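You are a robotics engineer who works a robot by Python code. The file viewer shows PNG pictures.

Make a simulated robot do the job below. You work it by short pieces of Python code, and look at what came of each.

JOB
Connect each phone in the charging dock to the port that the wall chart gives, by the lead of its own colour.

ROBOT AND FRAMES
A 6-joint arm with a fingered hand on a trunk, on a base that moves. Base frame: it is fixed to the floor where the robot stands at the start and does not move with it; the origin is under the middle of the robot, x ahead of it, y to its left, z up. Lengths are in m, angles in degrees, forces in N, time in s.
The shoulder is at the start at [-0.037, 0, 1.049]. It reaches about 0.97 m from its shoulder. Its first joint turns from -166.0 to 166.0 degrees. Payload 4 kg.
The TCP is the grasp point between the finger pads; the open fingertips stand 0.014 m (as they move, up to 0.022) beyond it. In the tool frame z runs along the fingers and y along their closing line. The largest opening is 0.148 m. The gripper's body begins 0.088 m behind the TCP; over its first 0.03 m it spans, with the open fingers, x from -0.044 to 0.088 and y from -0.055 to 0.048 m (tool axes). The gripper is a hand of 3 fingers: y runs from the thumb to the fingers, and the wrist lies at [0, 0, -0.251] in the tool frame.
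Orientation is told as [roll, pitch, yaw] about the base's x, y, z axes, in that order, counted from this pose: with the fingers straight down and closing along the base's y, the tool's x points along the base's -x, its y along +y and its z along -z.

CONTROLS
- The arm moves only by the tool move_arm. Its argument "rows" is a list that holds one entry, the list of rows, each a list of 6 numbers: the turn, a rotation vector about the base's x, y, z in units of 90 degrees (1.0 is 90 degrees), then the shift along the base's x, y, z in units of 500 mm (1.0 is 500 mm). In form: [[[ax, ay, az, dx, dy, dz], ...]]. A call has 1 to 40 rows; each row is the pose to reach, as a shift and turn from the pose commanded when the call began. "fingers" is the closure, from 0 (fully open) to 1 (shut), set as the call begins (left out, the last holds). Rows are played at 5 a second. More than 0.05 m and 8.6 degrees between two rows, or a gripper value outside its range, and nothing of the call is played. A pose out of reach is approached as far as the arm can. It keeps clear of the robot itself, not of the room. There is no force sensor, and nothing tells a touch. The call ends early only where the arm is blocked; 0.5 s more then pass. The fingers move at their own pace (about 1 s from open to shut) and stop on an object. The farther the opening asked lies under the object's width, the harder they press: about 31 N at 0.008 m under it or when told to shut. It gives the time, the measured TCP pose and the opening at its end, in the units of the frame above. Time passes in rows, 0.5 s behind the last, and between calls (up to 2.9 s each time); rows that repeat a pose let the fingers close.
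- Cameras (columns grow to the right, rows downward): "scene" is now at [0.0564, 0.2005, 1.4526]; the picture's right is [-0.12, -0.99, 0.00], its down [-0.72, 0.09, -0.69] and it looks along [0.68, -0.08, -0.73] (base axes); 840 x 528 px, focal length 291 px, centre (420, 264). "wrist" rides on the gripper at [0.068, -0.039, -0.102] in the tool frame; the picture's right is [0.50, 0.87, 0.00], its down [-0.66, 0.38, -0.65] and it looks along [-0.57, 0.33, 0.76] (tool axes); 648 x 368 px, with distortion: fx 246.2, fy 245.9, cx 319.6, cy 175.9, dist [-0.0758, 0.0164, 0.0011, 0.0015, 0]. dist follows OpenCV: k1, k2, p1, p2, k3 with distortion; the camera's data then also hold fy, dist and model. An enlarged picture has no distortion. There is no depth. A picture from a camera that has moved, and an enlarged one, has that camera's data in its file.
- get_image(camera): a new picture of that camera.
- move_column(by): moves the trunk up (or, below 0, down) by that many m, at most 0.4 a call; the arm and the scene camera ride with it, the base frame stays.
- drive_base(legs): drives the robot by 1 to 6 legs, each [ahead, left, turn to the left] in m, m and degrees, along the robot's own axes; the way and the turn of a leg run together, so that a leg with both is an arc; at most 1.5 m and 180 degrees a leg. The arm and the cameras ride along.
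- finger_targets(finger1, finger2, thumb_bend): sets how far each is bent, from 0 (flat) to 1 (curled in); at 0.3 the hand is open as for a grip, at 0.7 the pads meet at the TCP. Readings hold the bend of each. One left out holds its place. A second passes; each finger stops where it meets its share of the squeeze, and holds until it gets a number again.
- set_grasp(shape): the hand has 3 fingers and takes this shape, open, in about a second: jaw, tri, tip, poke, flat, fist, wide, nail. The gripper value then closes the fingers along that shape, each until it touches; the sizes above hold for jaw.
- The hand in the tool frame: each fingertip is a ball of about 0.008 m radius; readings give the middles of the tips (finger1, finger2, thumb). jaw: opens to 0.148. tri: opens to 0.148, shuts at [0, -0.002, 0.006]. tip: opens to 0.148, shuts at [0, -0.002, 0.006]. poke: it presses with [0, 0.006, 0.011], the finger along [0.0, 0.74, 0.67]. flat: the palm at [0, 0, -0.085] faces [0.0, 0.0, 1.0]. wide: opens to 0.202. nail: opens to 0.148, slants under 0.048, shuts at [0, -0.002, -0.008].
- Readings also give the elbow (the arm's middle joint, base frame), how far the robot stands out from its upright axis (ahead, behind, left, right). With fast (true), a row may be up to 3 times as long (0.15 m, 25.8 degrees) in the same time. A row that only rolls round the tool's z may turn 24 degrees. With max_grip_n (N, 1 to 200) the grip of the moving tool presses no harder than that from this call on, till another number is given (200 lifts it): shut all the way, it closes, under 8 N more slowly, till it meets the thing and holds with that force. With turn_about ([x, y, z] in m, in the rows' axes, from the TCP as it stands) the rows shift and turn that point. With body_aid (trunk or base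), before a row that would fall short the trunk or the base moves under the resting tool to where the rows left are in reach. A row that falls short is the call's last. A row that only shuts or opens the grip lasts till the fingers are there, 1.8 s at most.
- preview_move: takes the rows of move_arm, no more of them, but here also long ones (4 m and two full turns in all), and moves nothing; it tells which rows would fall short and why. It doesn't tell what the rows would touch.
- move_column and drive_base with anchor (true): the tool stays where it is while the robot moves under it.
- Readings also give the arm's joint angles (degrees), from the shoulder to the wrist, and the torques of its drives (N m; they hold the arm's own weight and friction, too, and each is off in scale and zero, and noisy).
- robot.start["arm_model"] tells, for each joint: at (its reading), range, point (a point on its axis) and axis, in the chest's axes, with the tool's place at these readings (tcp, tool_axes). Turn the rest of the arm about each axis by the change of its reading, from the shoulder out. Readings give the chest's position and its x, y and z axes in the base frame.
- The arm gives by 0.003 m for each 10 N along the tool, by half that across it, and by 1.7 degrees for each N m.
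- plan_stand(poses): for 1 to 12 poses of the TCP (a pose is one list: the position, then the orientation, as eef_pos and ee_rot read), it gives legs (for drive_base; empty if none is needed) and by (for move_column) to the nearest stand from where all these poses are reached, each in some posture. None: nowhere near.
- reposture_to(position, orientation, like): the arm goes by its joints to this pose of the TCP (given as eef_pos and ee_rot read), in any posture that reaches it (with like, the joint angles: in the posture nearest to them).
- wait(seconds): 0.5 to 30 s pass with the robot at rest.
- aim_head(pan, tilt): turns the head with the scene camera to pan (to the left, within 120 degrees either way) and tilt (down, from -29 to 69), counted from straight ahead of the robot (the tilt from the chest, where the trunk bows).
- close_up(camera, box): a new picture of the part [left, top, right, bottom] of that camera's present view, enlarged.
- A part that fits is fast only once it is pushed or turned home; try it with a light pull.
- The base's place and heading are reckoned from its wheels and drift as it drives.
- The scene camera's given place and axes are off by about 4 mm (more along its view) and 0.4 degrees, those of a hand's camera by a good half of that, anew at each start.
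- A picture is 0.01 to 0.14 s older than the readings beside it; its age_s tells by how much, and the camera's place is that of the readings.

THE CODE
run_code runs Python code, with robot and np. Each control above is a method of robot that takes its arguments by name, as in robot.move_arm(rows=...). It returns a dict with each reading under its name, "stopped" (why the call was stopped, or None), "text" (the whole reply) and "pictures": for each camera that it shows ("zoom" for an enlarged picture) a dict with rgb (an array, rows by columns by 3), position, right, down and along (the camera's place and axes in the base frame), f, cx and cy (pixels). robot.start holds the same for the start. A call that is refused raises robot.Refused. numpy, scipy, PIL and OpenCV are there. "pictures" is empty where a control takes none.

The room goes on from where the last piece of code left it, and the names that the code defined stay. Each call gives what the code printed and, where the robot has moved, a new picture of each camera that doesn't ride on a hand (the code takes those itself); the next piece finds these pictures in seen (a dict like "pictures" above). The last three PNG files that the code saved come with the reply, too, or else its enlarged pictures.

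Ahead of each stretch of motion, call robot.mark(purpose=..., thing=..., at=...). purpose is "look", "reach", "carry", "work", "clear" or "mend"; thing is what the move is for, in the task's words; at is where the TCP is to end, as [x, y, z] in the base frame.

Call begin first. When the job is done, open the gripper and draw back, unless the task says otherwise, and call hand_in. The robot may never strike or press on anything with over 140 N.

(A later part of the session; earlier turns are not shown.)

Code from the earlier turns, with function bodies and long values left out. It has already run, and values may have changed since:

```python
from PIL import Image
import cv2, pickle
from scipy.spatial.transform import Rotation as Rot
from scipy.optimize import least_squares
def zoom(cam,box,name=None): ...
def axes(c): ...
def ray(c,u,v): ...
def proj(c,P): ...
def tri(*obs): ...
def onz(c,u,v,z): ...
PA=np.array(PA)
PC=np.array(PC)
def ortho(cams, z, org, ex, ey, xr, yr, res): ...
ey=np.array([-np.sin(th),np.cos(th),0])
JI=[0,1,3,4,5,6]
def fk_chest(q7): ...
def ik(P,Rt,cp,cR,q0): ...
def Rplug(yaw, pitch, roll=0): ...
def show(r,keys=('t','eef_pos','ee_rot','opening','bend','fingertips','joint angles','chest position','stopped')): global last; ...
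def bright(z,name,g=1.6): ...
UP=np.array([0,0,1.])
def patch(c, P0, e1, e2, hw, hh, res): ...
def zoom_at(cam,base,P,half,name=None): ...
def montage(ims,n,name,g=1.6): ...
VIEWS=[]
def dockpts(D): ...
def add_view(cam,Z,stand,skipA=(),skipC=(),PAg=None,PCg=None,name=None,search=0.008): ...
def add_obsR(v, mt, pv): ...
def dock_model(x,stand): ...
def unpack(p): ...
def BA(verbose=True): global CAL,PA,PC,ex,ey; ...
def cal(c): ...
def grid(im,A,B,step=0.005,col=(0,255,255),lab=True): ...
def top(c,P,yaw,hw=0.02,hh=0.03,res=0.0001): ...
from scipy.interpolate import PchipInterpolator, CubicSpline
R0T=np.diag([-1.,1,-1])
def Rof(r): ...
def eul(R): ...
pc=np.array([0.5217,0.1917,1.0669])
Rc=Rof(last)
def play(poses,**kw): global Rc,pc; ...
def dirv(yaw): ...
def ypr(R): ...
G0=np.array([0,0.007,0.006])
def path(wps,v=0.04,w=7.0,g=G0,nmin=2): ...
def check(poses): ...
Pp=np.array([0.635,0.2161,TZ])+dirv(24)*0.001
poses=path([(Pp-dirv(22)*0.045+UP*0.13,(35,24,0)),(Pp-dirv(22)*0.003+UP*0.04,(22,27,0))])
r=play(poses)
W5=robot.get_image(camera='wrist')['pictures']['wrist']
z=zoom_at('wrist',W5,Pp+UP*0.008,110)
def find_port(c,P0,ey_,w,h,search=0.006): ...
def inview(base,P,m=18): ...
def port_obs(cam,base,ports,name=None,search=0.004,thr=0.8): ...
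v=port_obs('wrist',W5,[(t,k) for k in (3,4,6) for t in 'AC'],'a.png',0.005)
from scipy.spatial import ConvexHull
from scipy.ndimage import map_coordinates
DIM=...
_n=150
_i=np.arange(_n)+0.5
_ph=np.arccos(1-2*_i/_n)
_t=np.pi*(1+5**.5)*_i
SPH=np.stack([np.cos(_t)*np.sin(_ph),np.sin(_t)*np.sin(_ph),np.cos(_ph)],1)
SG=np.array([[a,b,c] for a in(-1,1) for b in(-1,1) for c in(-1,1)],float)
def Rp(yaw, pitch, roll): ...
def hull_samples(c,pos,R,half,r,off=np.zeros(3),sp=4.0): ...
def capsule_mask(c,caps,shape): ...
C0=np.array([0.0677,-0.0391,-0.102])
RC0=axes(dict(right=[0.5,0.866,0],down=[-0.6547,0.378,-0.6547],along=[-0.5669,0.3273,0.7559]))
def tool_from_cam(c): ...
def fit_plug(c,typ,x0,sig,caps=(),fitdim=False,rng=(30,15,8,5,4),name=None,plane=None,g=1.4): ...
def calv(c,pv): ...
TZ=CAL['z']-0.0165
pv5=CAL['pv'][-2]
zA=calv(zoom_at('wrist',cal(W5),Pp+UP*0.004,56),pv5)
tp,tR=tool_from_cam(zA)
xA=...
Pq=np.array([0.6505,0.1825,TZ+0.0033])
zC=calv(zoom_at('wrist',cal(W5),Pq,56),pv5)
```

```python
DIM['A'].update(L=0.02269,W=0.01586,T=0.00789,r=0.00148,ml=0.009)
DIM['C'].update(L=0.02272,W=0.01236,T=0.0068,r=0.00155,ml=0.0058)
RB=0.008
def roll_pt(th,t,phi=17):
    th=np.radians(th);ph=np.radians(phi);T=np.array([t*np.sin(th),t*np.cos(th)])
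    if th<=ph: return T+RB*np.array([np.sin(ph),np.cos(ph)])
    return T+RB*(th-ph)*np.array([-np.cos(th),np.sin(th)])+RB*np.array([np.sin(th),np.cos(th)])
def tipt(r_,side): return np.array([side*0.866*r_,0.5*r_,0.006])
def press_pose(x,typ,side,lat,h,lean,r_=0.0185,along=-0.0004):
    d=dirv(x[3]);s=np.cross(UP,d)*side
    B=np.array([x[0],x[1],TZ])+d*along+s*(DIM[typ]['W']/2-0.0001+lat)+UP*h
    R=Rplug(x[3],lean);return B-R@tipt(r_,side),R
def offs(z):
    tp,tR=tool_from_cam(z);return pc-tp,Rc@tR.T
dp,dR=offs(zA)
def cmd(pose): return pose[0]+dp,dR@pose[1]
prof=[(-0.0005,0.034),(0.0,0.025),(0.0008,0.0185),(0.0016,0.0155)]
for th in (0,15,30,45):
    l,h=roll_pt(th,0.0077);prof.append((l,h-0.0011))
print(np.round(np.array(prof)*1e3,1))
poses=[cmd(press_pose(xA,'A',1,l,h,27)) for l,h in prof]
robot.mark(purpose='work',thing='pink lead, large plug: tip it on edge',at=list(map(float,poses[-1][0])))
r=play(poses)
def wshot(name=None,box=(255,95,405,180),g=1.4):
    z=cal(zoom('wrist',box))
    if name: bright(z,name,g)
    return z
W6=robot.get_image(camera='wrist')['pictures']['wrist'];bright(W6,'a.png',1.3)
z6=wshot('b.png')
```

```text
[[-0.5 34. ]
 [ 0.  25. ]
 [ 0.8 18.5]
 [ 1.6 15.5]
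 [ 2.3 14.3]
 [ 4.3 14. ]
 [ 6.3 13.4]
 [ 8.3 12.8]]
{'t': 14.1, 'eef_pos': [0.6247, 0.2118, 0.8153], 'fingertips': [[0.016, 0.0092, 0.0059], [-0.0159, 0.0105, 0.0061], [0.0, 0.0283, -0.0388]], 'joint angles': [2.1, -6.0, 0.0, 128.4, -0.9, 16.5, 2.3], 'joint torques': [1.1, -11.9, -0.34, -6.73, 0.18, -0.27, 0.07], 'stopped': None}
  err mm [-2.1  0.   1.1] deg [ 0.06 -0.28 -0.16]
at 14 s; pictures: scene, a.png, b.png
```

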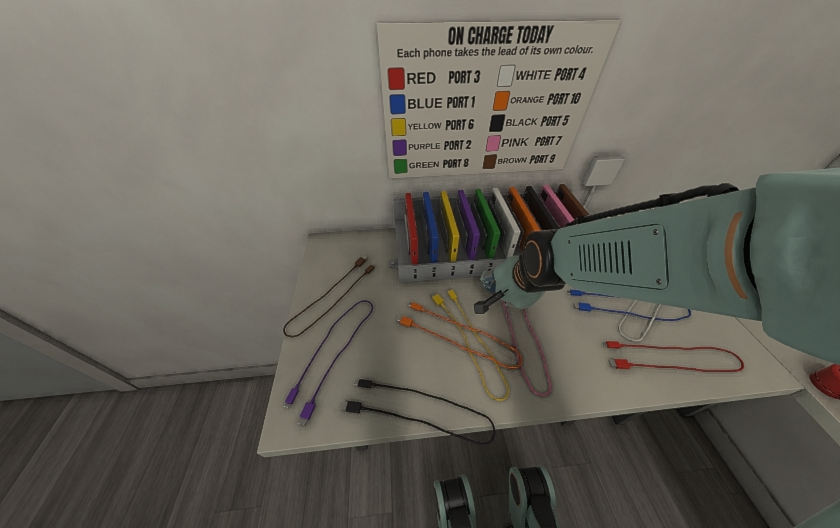

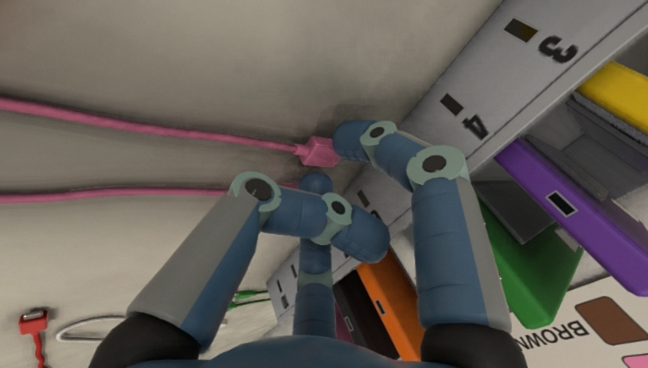

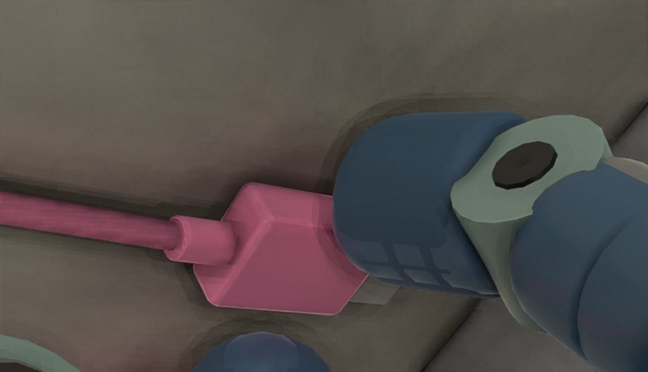

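```python
def pnp(v,sp=0.0012,sr=0.25):
    def f(pv):
        R,t=add_obsR(v,CAL['mw'],pv)
        P=np.array([(PA if o[0]=='A' else PC)[o[1]] for o in v['obs']]);q=(P-t)@R.T
        e=(q[:,:2]/q[:,2:]-np.array([o[2] for o in v['obs']]))*q[:,2:]
        return np.r_[(e/0.00006).ravel(),pv/np.r_[[sp]*3,[np.radians(sr)]*3]]
    s=least_squares(f,np.zeros(6),x_scale=0.001,loss='soft_l1',f_scale=2)
    print('pnp n',len(v['obs']),'rms mm',round(np.sqrt((s.fun[:-6]**2).mean())*0.06,3),'pv',np.round(s.x[:3]*1e3,2),np.round(np.degrees(s.x[3:]),2))
    return s.x
def raw(cam,box): return zoom(cam,box)
v6=port_obs('wrist',W6,[('A',3),('A',4),('C',4),('C',6),('C',7),('C',8)],'a.png',0.005)
pv6=pnp(v6)
z6=calv(zoom('wrist',(265,115,377,179)),pv6)
tp,tR=tool_from_cam(z6);print('tool from camera',tp,eul(tR),'cmd',pc,eul(Rc),'wanted',pc-dp)
def fcaps(c,r1=0.0185,r2=0.0185):
    tp,tR=tool_from_cam(c);caps=[]
    for s,r_ in((1,r1),(-1,r2)):
        u=np.array([s*0.866,0.5,0]);k=np.array([0,0,1.])
        t=u*r_+k*0.006;d=u*(r_+0.012)+k*(-0.004);p=u*(0.036+r_*0.45)+k*(-0.031);m=u*0.039+k*(-0.088)
        caps+=[(t,d,0.0104),(d,p,0.0108),(p,m,0.0125)]
    caps+=[(np.array([0,0.028,-0.038]),np.array([0,0.011,-0.027]),0.0108),(np.array([0,0.011,-0.027]),np.array([0,-0.016,-0.033]),0.0108),(np.array([0,-0.016,-0.033]),np.array([0,-0.039,-0.088]),0.013)]
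    return [(tp+tR@a,tp+tR@b,r) for a,b,r in caps]
x6,_=fit_plug(z6,'A',xA,[0.003,0.003,0.002,5,3,20],caps=fcaps(z6),name='b.png')
d=dirv(xA[3]);s=np.cross(UP,d);B=tp+tR@tipt(0.0185,1)-xA[:3];print('F1 along, lateral from edge, height',B@d,B@s-0.0078,B[2]+xA[2]-TZ)
```

```text
pnp n 5 rms mm 0.032 pv [-0.52  0.28 -1.01] [-0.   -0.05  0.03]
tool from camera [0.625  0.2129 0.8137] [ 27.315   -0.0368 -68.6665] cmd [0.6268 0.2118 0.8142] [ 27.1218  -0.0509 -68.6412] wanted [0.6248 0.2129 0.8131]
fit A [0.6353 0.2169 0.803 ] [21.8 -0.   0. ] dims  n 99 inl 99 med px 0.09 sd [0.28 0.1  0.22] [0.2 0.2 0.5]
F1 along, lateral from edge, height -0.00012875661239860272 0.008270386244409978 0.013388032680154094
at 14 s; pictures: a.png, b.png
```

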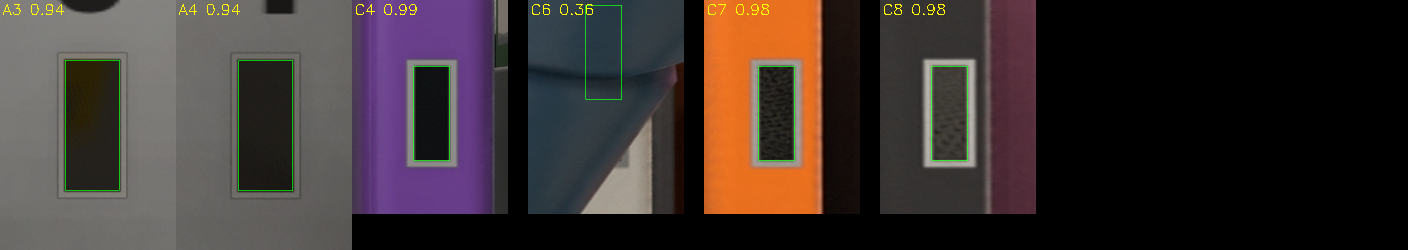

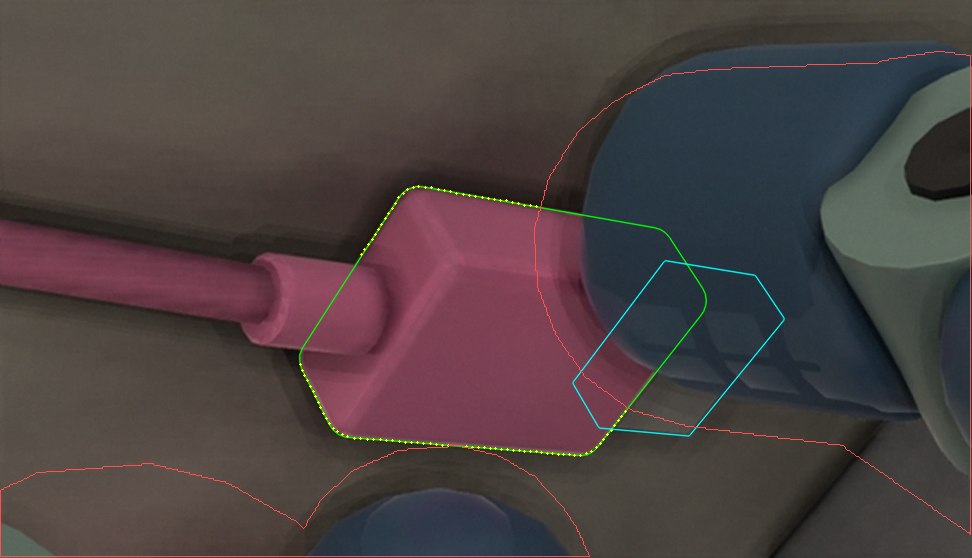

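```python
def tipt(r_,side): return np.array([side*0.866*r_,0.5*r_,0.0054])
dp,dR=offs(z6)
prof=[(0.0055,0.016),(0.002,0.0175),(0.0008,0.016),(0.0012,0.0145)]
for th in (0,15,30,45):
    l,h=roll_pt(th,0.0076);prof.append((l,h-0.0016))
print(np.round(np.array(prof)*1e3,1))
poses=[cmd(press_pose(xA,'A',1,l,h,27)) for l,h in prof]
robot.mark(purpose='mend',thing='pink lead, large plug: tip it on edge',at=list(map(float,poses[-1][0])))
r=play(poses)
W6=robot.get_image(camera='wrist')['pictures']['wrist']
v6=port_obs('wrist',W6,[('A',3),('A',4),('C',4),('C',7),('C',8)])
pv6=pnp(v6)
z6=calv(zoom('wrist',(265,115,377,179)),pv6);bright(z6,'a.png',1.4)
tp,tR=tool_from_cam(z6);print('tool from camera',tp,eul(tR),'wanted',pc-dp)
B=tp+tR@tipt(0.0185,1)-xA[:3];print('F1 along, lateral from edge, height',B@d,B@s-0.0078,B[2]+xA[2]-TZ)
```

```text
[[ 5.5 16. ]
 [ 2.  17.5]
 [ 0.8 16. ]
 [ 1.2 14.5]
 [ 2.3 13.7]
 [ 4.3 13.4]
 [ 6.2 12.8]
 [ 8.3 12.2]]
{'t': 16.0, 'eef_pos': [0.6266, 0.2115, 0.8142], 'fingertips': [[0.0165, 0.0087, 0.0062], [-0.0159, 0.0105, 0.0061], [0.0, 0.0283, -0.0388]], 'joint angles': [2.4, -5.7, 0.0, 128.1, 0.6, 17.1, 0.2], 'joint torques': [0.94, -11.49, -0.38, -6.45, 0.22, -0.32, 0.08], 'stopped': None}
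  err mm [-0.3 -0.3  1.7] deg [ 0.14 -0.04 -0.1 ]
pnp n 5 rms mm 0.035 pv [-0.28 -0.86  0.36] [-0.    0.05  0.06]
tool from camera [0.625  0.2124 0.8124] [ 26.7651  -0.0059 -68.2093] wanted [0.6251 0.2129 0.812 ]
F1 along, lateral from edge, height -0.000701055196757321 0.0079226534207019 0.01254315431575248
at 16 s; pictures: scene, a.png
```

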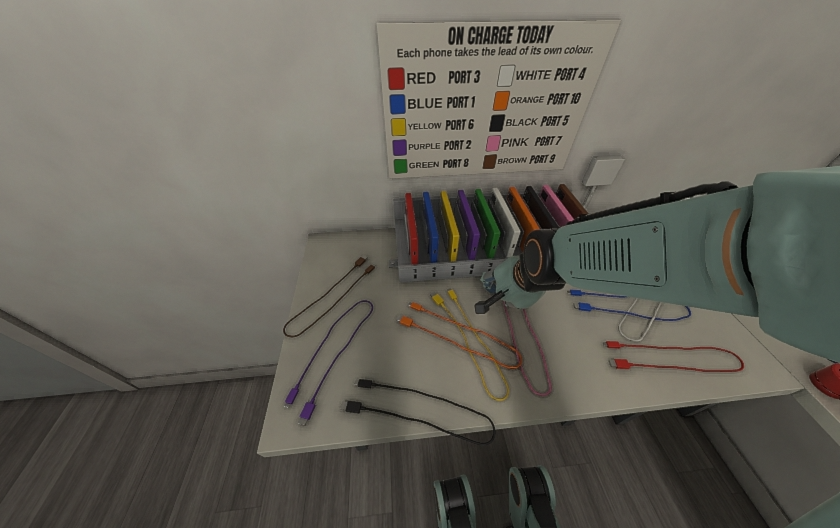

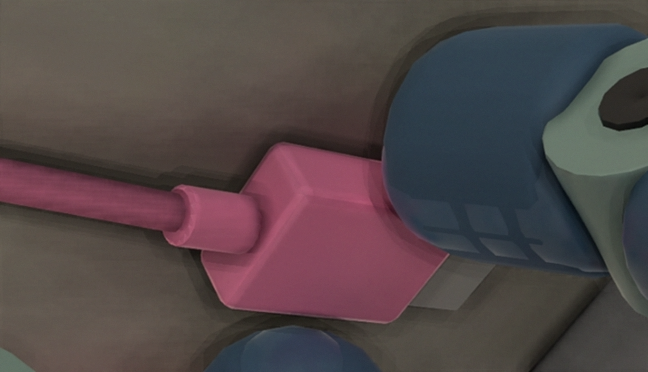

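```python
x6,_=fit_plug(z6,'A',xA,[0.003,0.003,0.0002,5,3,20],caps=fcaps(z6),name='b.png')
print((x6[:3]-xA[:3])@d,(x6[:3]-xA[:3])@s)
z=calv(zoom('wrist',(290,105,420,205)),pv6)
vis=cv2.resize(np.clip(z['rgb']*1.5,0,255).astype(np.uint8),None,fx=2,fy=2,interpolation=cv2.INTER_CUBIC)
for sd in (1,-1):
    P=tp+tR@tipt(0.0185,sd);uv=proj(z,P+SPH*0.008);h=cv2.convexHull(np.round(uv*2).astype(np.int32));cv2.polylines(vis,[h],True,(255,255,0),1,cv2.LINE_AA)
Image.fromarray(vis).save('a.png')
S=seen['scene'];bright(zoom_at('scene',cal(S),xA[:3],40),'c.png',1.5)
```

```text
fit A [0.6357 0.2154 0.803 ] [20.8 -0.1  0.2] dims  n 75 inl 75 med px 0.09 sd [0.18 0.07 0.14] [0.2 0.3 0.5]
-0.0003133585599406113 -0.00149175798027224
at 16 s; pictures: b.png, a.png, c.png
```

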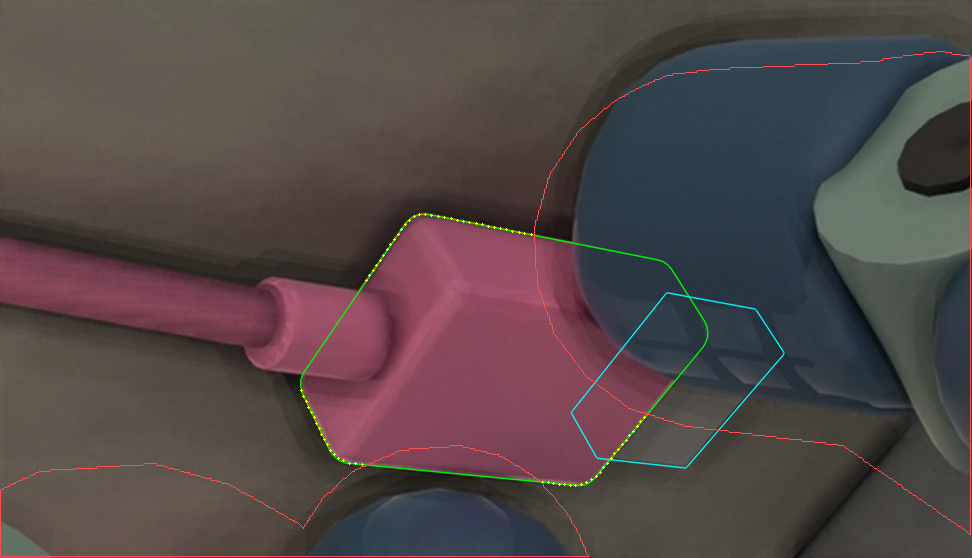

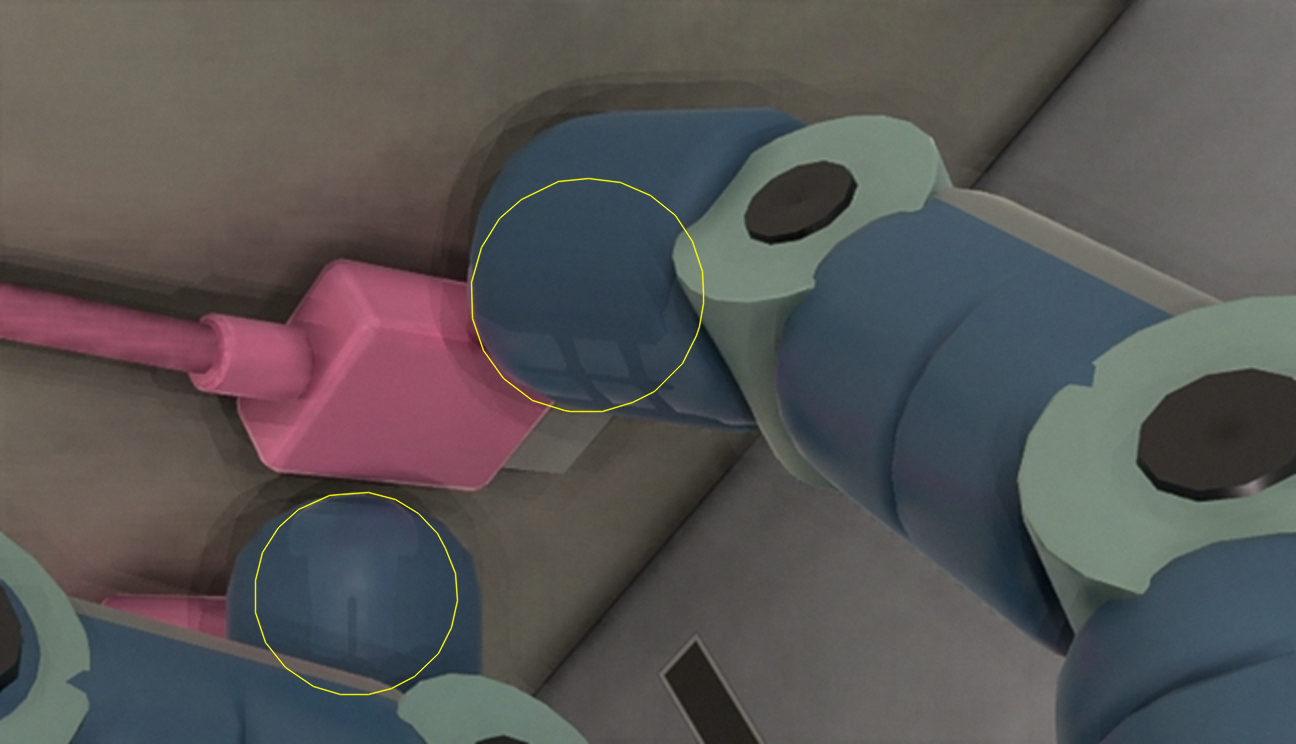

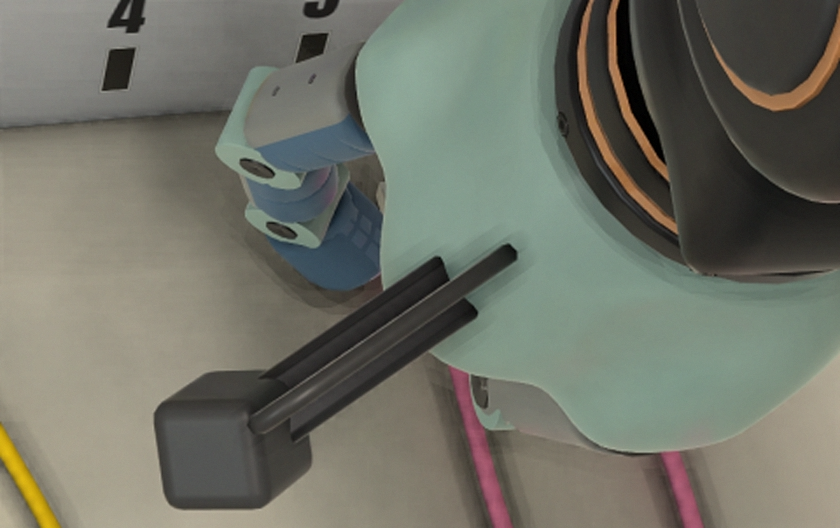

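```python
dp,dR=offs(z6);xA=x6.copy();xA[2]=TZ+0.0039;xA[4:]=0
d=dirv(xA[3]);s=np.cross(UP,d)
def look(ports,x,typ,sig=(0.002,0.002,0.002,4,4,25),box=(265,115,377,179),r1=0.0185,r2=0.0185,**kw):
    W=robot.get_image(camera='wrist')['pictures']['wrist']
    pv=pnp(port_obs('wrist',W,ports)) if ports else np.zeros(6)
    z=calv(zoom('wrist',box),pv);tp,tR=tool_from_cam(z)
    xx,vis=fit_plug(z,typ,x,sig,caps=fcaps(z,r1,r2),**kw)
    return xx,vis,z,tp,tR
PORTS=[('A',3),('A',4),('C',4),('C',7),('C',8)]
robot.mark(purpose='mend',thing='pink lead, large plug: tip it on edge',at=list(map(float,pc)))
steps=[[(0.006,0.0165),(0.001,0.018),(-0.0002,0.0165),(0.0,0.0148),(0.0003,0.0137)],[(0.0015,0.0134),(0.0028,0.0132)],[(0.004,0.013),(0.0053,0.0126)]]
ims=[];x=xA.copy()
for st in steps:
    r=play([cmd(press_pose(xA,'A',1,l,h,27)) for l,h in st])
    x,vis,z,tp,tR=look(PORTS,x,'A');ims.append(cv2.resize(vis,None,fx=0.66,fy=0.66,interpolation=cv2.INTER_AREA))
    B=tp+tR@tipt(0.0185,1)-xA[:3];print('  F1 along,lat,h',np.round(np.array([B@d,B@s-0.0078,B[2]+xA[2]-TZ])*1e3,1),'plug lat',round((x[:3]-xA[:3])@s*1e3,1),'roll',round(x[5],1))
montage(ims,2,'a.png',1)
```

```text
{'t': 17.4, 'eef_pos': [0.6283, 0.2045, 0.8152], 'fingertips': [[0.0169, 0.0108, 0.0063], [-0.0159, 0.0105, 0.0061], [0.0, 0.0283, -0.0388]], 'joint angles': [3.6, -6.0, 0.0, 128.6, 1.8, 16.4, -0.9], 'joint torques': [1.29, -11.13, -0.38, -6.27, -0.03, -0.13, 0.18], 'stopped': None}
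  err mm [-1.7  1.   1.6] deg [ 0.13 -0.33 -0.04]
pnp n 4 rms mm 0.015 pv [-0.71 -0.32 -0.52] [-0.04  0.07  0.02]
fit A [0.6367 0.2135 0.8029] [18.9 -0.3 -0.3] dims  n 86 inl 86 med px 0.09 sd [0.33 0.15 0.32] [0.6 0.6 0.7]
  F1 along,lat,h [-0.9  1.1 13.9] plug lat -2.2 roll -0.3
{'t': 18.3, 'eef_pos': [0.627, 0.205, 0.814], 'fingertips': [[0.0169, 0.0095, 0.0061], [-0.0159, 0.0105, 0.0061], [0.0, 0.0283, -0.0388]], 'joint angles': [3.1, -5.9, 0.0, 128.6, 0.6, 16.3, 0.6], 'joint torques': [0.99, -11.27, -0.34, -6.76, 0.16, -0.33, 0.08], 'stopped': None}
  err mm [-2.2 -0.8  0.9] deg [ 0.   -0.27 -0.04]
pnp n 4 rms mm 0.019 pv [-0.78 -0.38 -2.05] [-0.08  0.07  0.03]
fit A [0.6359 0.2108 0.803 ] [18.5 -0.1 -0. ] dims  n 90 inl 90 med px 0.12 sd [0.25 0.09 0.2 ] [0.2 0.2 0.5]
  F1 along,lat,h [-0.8  3.4 13. ] plug lat -4.4 roll -0.0
{'t': 19.0, 'eef_pos': [0.6271, 0.2088, 0.814], 'fingertips': [[0.0171, 0.0096, 0.0062], [-0.0159, 0.0105, 0.0061], [0.0, 0.0283, -0.0388]], 'joint angles': [2.7, -5.9, 0.0, 128.6, -0.3, 16.3, 1.8], 'joint torques': [0.58, -10.89, -0.36, -6.64, 0.04, -0.31, 0.2], 'stopped': None}
  err mm [-1.2  0.7  1.5] deg [ 0.   -0.27 -0.04]
pnp n 4 rms mm 0.029 pv [-0.55 -0.76  0.03] [-0.09  0.02  0.12]
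fit A [0.6358 0.2108 0.803 ] [18.6 -0.1  0. ] dims  n 77 inl 77 med px 0.11 sd [0.24 0.09 0.19] [0.3 0.2 0.5]
  F1 along,lat,h [-0.7  5.3 13. ] plug lat -4.3 roll 0.0
at 19 s; pictures: scene, a.png
```

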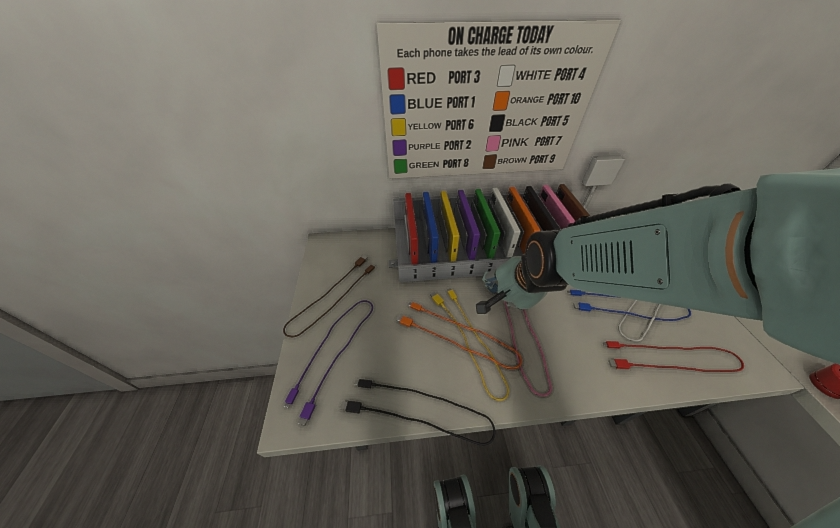

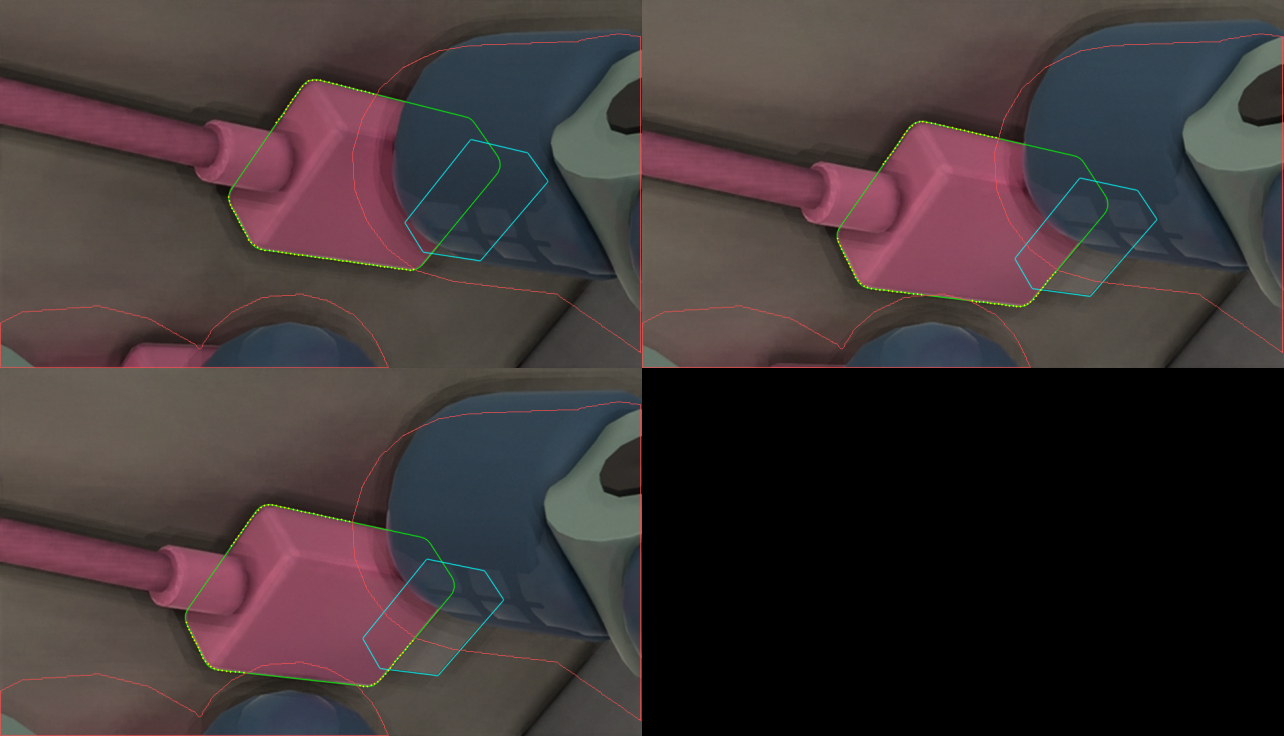

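```python
dp,dR=offs(z);xA=x.copy();xA[2]=TZ+0.0039;xA[4:]=0;xA[3]=19
d=dirv(xA[3]);s=np.cross(UP,d)
def report(x,tp,tR,r):
    B=tp+tR@tipt(0.0185,1)-xA[:3];print('  F1 along,lat,h',np.round(np.array([B@d,B@s-0.0078,B[2]+xA[2]-TZ])*1e3,1),'plug along,lat,up',np.round(np.array([(x[:3]-xA[:3])@d,(x[:3]-xA[:3])@s,x[2]-TZ])*1e3,1),'roll',round(x[5],1))
robot.mark(purpose='mend',thing='pink lead, large plug: tip it on edge',at=list(map(float,pc)))
steps=[[(0.0096,0.018),(0.005,0.022),(-0.001,0.022),(-0.002,0.019),(-0.002,0.016),(-0.002,0.014),(-0.002,0.0127)],[(-0.0007,0.0127),(0.0006,0.0127)],[(0.0018,0.0125),(0.003,0.0123)]]
ims=[];x=xA.copy()
for st in steps:
    r=play([cmd(press_pose(xA,'A',1,l,h,27,along=-0.001)) for l,h in st])
    x,vis,z,tp,tR=look(PORTS,x,'A');ims.append(cv2.resize(vis,None,fx=0.66,fy=0.66,interpolation=cv2.INTER_AREA));report(x,tp,tR,r)
montage(ims,2,'a.png',1)
```

```text
{'t': 20.8, 'eef_pos': [0.629, 0.1958, 0.8181], 'fingertips': [[0.0161, 0.0078, 0.0046], [-0.0159, 0.0105, 0.0061], [0.0, 0.0283, -0.0388]], 'joint angles': [4.1, -6.4, 0.0, 128.6, -0.5, 16.8, 2.4], 'joint torques': [0.61, -6.36, -0.46, -3.04, 0.2, 0.6, 0.26], 'stopped': None}
  err mm [-1.3 -1.1  5.8] deg [ 0.   -0.64  0.06]
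pnp n 4 rms mm 0.03 pv [-0.9  -1.11 -0.04] [-0.09  0.09  0.15]
fit A [0.6306 0.209  0.8049] [ 25.7 -20.3   8.1] dims  n 64 inl 25 med px 1.59 sd [0.71 0.23 0.63] [0.9 1.3 1. ]
  F1 along,lat,h [-0.9 -2.2 15.9] plug along,lat,up [-5.5 -0.   5.7] roll 8.1
{'t': 21.7, 'eef_pos': [0.6293, 0.1996, 0.8174], 'fingertips': [[0.0174, 0.0086, 0.0055], [-0.0192, 0.0086, 0.0039], [0.0, 0.0283, -0.0388]], 'joint angles': [3.5, -6.3, 0.0, 128.6, -2.0, 16.7, 4.1], 'joint torques': [1.8, -7.21, -0.44, -2.83, 0.28, 0.59, 0.18], 'stopped': None}
  err mm [-0.2  0.3  5.1] deg [-0.06 -0.77  0.16]
pnp n 4 rms mm 0.016 pv [-0.63  0.76 -0.56] [-0.05 -0.02  0.13]
fit A [0.6366 0.2058 0.8031] [16.6 -0.2  0. ] dims  n 101 inl 101 med px 0.11 sd [0.25 0.1  0.21] [0.2 0.3 0.6]
  F1 along,lat,h [ 0.2  1.4 15.6] plug along,lat,up [-0.9 -5.   3.9] roll 0.0
{'t': 22.6, 'eef_pos': [0.6275, 0.2021, 0.813], 'fingertips': [[0.0167, 0.0094, 0.0064], [-0.0148, 0.0096, 0.0064], [0.0, 0.0283, -0.0388]], 'joint angles': [3.1, -5.8, 0.0, 128.6, -2.2, 16.6, 4.8], 'joint torques': [1.57, -12.33, -0.55, -6.28, 0.09, -0.24, 0.09], 'stopped': None}
  err mm [-1.2  0.5  1.1] deg [ 0.06 -0.2  -0.04]
pnp n 4 rms mm 0.019 pv [ 0.14  0.2  -0.54] [-0.05  0.01  0.02]
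fit A [0.6373 0.2073 0.8028] [16.5  0.  -0.1] dims  n 77 inl 77 med px 0.14 sd [0.27 0.1  0.21] [0.2 0.3 0.5]
  F1 along,lat,h [-0.7  3.7 11.8] plug along,lat,up [ 0.2 -3.8  3.6] roll -0.1
at 23 s; pictures: scene, a.png
```

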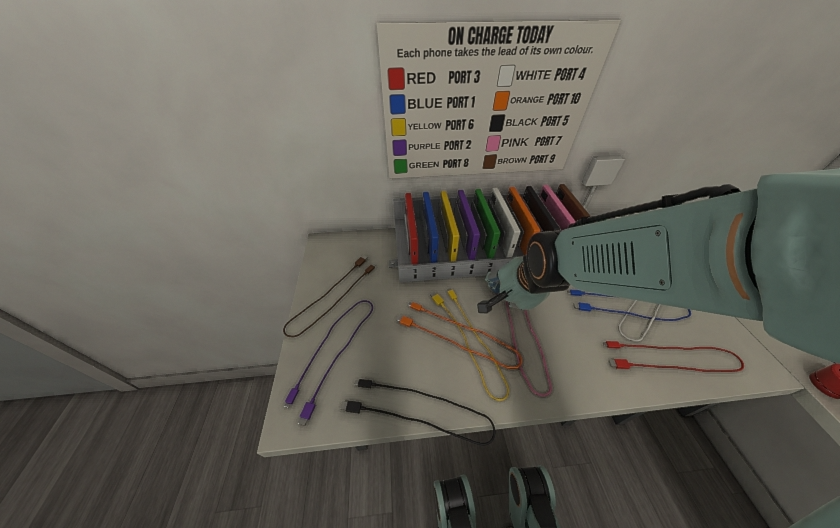

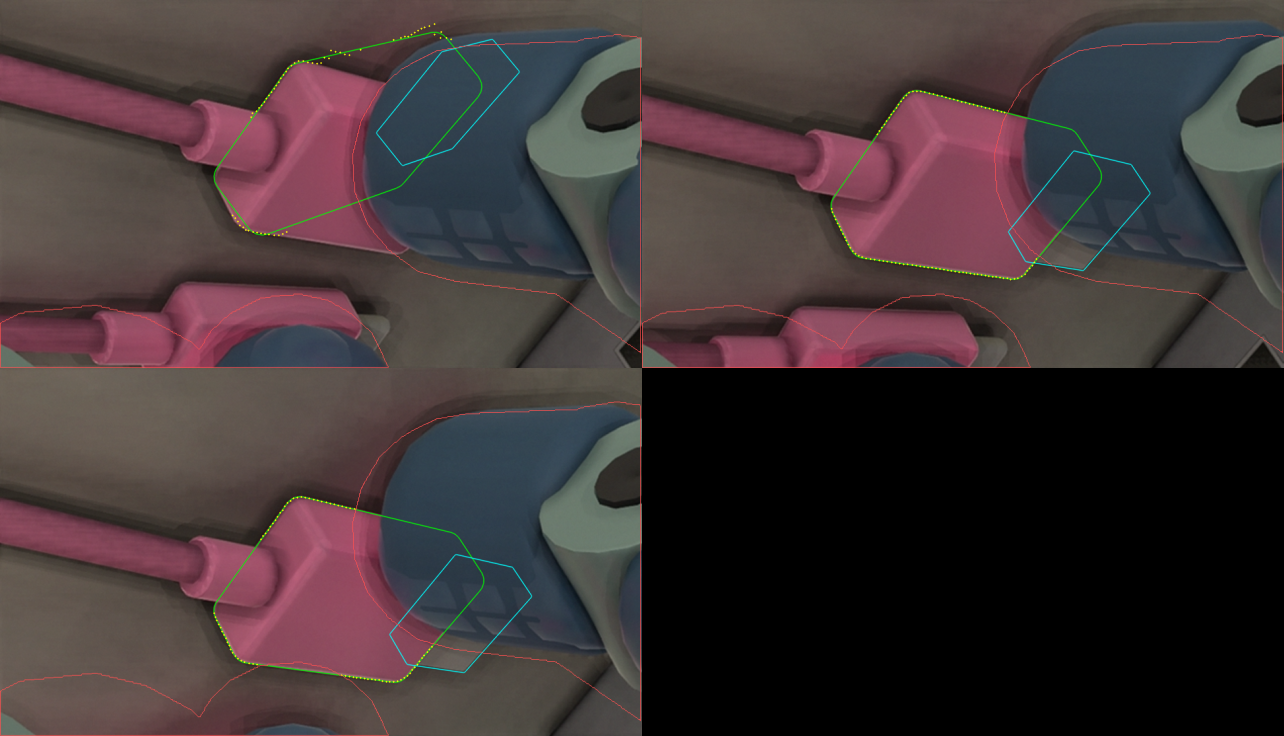

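```python
W7=robot.get_image(camera='wrist')['pictures']['wrist']
pv7=pnp(port_obs('wrist',W7,PORTS))
def big(z,name,g=1.8,k=2):
    Image.fromarray(cv2.resize(np.clip(z['rgb']*g,0,255).astype(np.uint8),None,fx=k,fy=k,interpolation=cv2.INTER_CUBIC)).save(name)
big(W7,'a.png',1.4)
zT=calv(zoom('wrist',(290,190,420,270)),pv7);big(zT,'b.png',2.2)
zF=calv(zoom('wrist',(310,105,420,175)),pv7);big(zF,'c.png',2.2)
```

```text
pnp n 4 rms mm 0.019 pv [ 0.14  0.2  -0.54] [-0.05  0.01  0.02]
at 23 s; pictures: a.png, b.png, c.png
```

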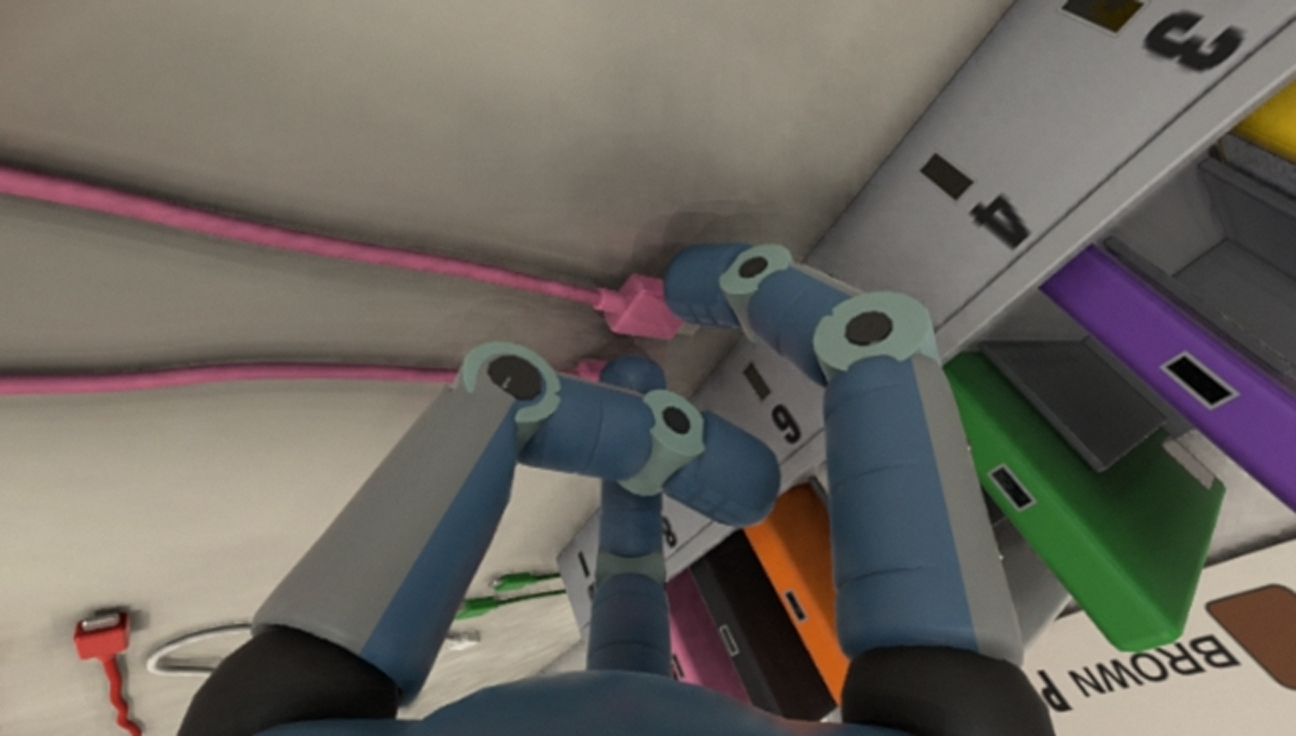

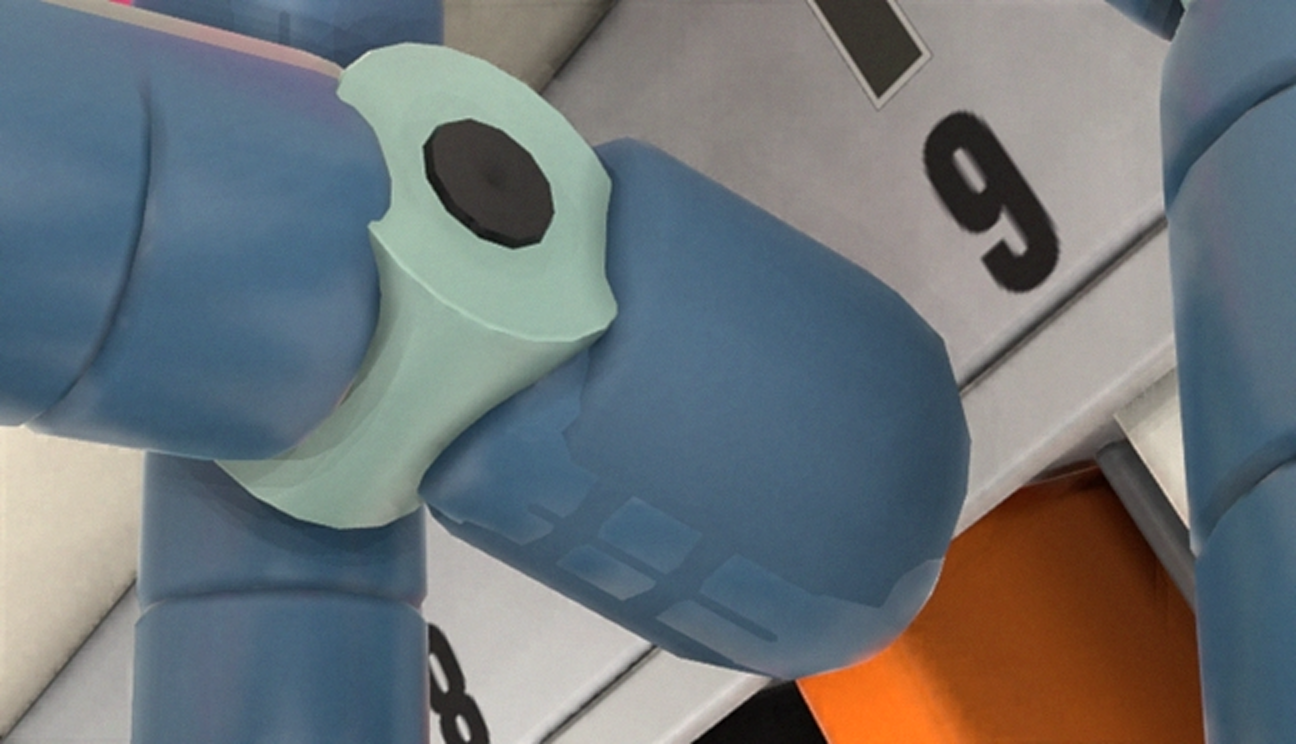

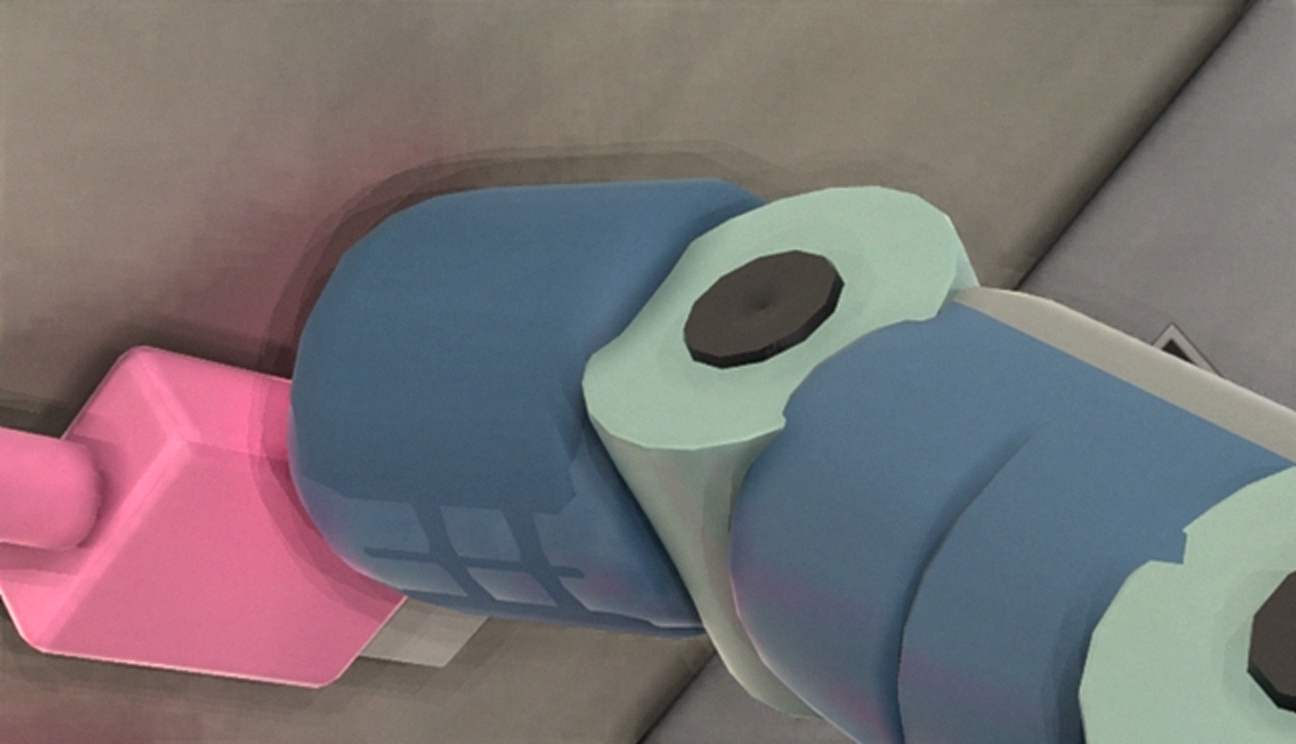

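```python
zG=calv(zoom('wrist',(270,165,378,227)),pv7);big(zG,'a.png',2.2)
tp,tR=tool_from_cam(zF)
oF1=np.array([(715,178),(600,183),(480,188),(420,205),(380,228),(345,255),(320,305),(298,360),(289,420),(295,475),(315,525),(350,565),(400,592),(470,610),(560,622),(690,632)])/2
oT=np.array([(640,140),(740,195),(860,270),(905,300),(945,340),(962,400),(970,445),(962,510),(940,570),(915,615),(870,655),(820,673),(780,678),(690,658),(560,590),(440,512)])/2
def onplane(c,uv,P0,n):
    o,dd=ray(c,*uv);return o+dd*((P0-o)@n)/(dd@n)
n1=tR@np.array([0.5,-0.866,0])
for nm,c,uv,n in (('F1 DIP',zF,(381,152.5),n1),('T DIP',zT,(247,90),tR@np.array([1,0,0.]))):
    print(nm,tR.T@(onplane(c,uv,tp+n*0.0095,n)-n*0.0095-tp))
W7c=calv(W7,pv7)
for nm,uv,n in (('F1 PIP',(434,163),n1),('T PIP',(257.5,187.5),tR@np.array([1,0,0.]))):
    print(nm,tR.T@(onplane(W7c,uv,tp+n*0.011,n)-n*0.011-tp))
```

```text
F1 DIP [ 0.0301  0.0174 -0.0112]
T DIP [-0.      0.0056 -0.0349]
F1 PIP [ 0.0416  0.024  -0.0413]
T PIP [ 0.     -0.0272 -0.0412]
at 23 s; pictures: a.png
```

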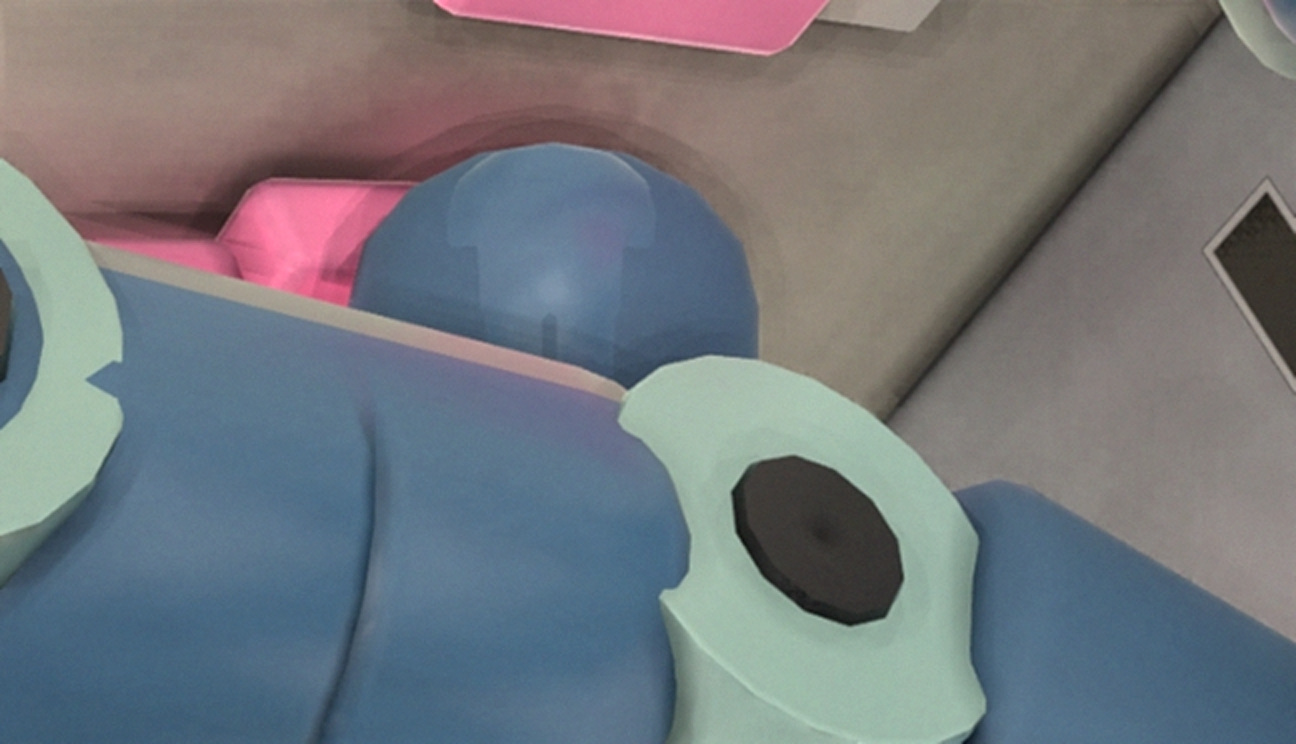

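```python
oF2=np.array([(352,300),(358,255),(385,215),(412,184),(450,165),(505,147),(555,143),(620,152),(690,188),(742,243),(757,300),(758,345)])/2
tt,pp=np.meshgrid(np.linspace(0,2*np.pi,48,endpoint=False),np.linspace(0,np.pi/2,14))
def spow(x,e): return np.sign(x)*abs(x)**e
def cap_pts(az,r_,z_,al,an,aw,ae,e1,e2):
    u=np.array([np.cos(np.radians(az)),np.sin(np.radians(az)),0]);k=np.array([0,0,1.]);l=np.cross(k,u)
    a=-u*np.sin(np.radians(al))+k*np.cos(np.radians(al));n=u*np.cos(np.radians(al))+k*np.sin(np.radians(al))
    rho=spow(np.cos(pp),e1);S=ae*spow(np.sin(pp),e1);N=an*rho*spow(np.cos(tt),e2);L=aw*rho*spow(np.sin(tt),e2)
    P=u*r_+k*z_+S.reshape(-1,1)*a+N.reshape(-1,1)*n+L.reshape(-1,1)*l
    return np.r_[P,P[:48]-a*0.016]
def hd(c,P,o):
    uv=proj(c,tp+P@tR.T);E=ConvexHull(uv).equations
    return (o@E[:,:2].T+E[:,2]).max(1)
def f(p):
    sh=p[:5]
    return np.r_[hd(zF,cap_pts(30,*p[5:8],*sh),oF1),hd(zG,cap_pts(150,p[5]+p[11],p[6],p[7],*sh),oF2),hd(zT,cap_pts(-90,*p[8:11],*sh),oT),p[11]/0.0005,(p[7]-43.5)/3]
s_=least_squares(f,[0.009,0.01,0.009,0.9,0.9,0.019,0.005,43,-0.027,-0.038,100,-0.0005],x_scale=[1e-3]*3+[.1,.1,1e-3,1e-3,3,1e-3,1e-3,3,1e-3])
p=s_.x;print(p[:3]*1e3,p[3:5],p[5:7]*1e3,p[7],p[8:10]*1e3,p[10],np.round(s_.fun,1))
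CAP=p.copy()
P=cap_pts(30,*p[5:8],*p[:5])-tipt(0.0185,1)
for lean in (0,15,27):
    Q=P@Rplug(0,lean).T;i=Q[:,2].argmin();j=Q[:,1].argmin()
    print(lean,'lowest',np.round(Q[i]*1e3,1),'innermost',np.round(Q[j]*1e3,1),[round(Q[abs(Q[:,1]-y)<0.0005,2].min()*1e3,1) for y in np.arange(-6,9,2)*1e-3])
```

```text
[10.8018 10.1147  8.6264] [0.9415 1.1245] [20.5245  5.6968] 50.50552683748059 [-27.4588 -35.4352] 102.61398068180527 [-0.2  0.1  0.9 -0.2 -0.9  0.6 -1.8  0.5  2.   2.   0.8 -0.3 -1.5 -0.4  0.7 -1.4 -2.6 -0.4 -1.9  0.  -1.2 -0.2  0.2  0.1 -0.7  2.2  2.1  2.1 -1.6  0.8 -0.2
  0.5  2.6 -2.1 -1.2 -0.5  0.2  2.   0.6 -1.  -1.   0.3  2.4 -2.1  7.5  2.3]
0 lowest [  1.9   3.3 -10.5] innermost [ 1.  -7.9  1.8] [np.float64(-5.6), np.float64(-7.5), np.float64(-8.9), np.float64(-9.8), np.float64(-10.4), np.float64(-10.4), np.float64(-10.1), np.float64(-9.0)]
15 lowest [ 2.4  3.  -9.8] innermost [ 0.5 -7.9  2. ] [np.float64(-5.0), np.float64(-6.9), np.float64(-8.4), np.float64(-9.4), np.float64(-9.7), np.float64(-9.8), np.float64(-9.4), np.float64(-8.3)]
27 lowest [ 2.4  3.5 -9.3] innermost [ 0.1 -7.9  2.1] [np.float64(-4.6), np.float64(-6.6), np.float64(-7.8), np.float64(-8.8), np.float64(-9.3), np.float64(-9.3), np.float64(-9.0), np.float64(-8.1)]
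at 23 s; pictures: none, as the robot has not moved
```

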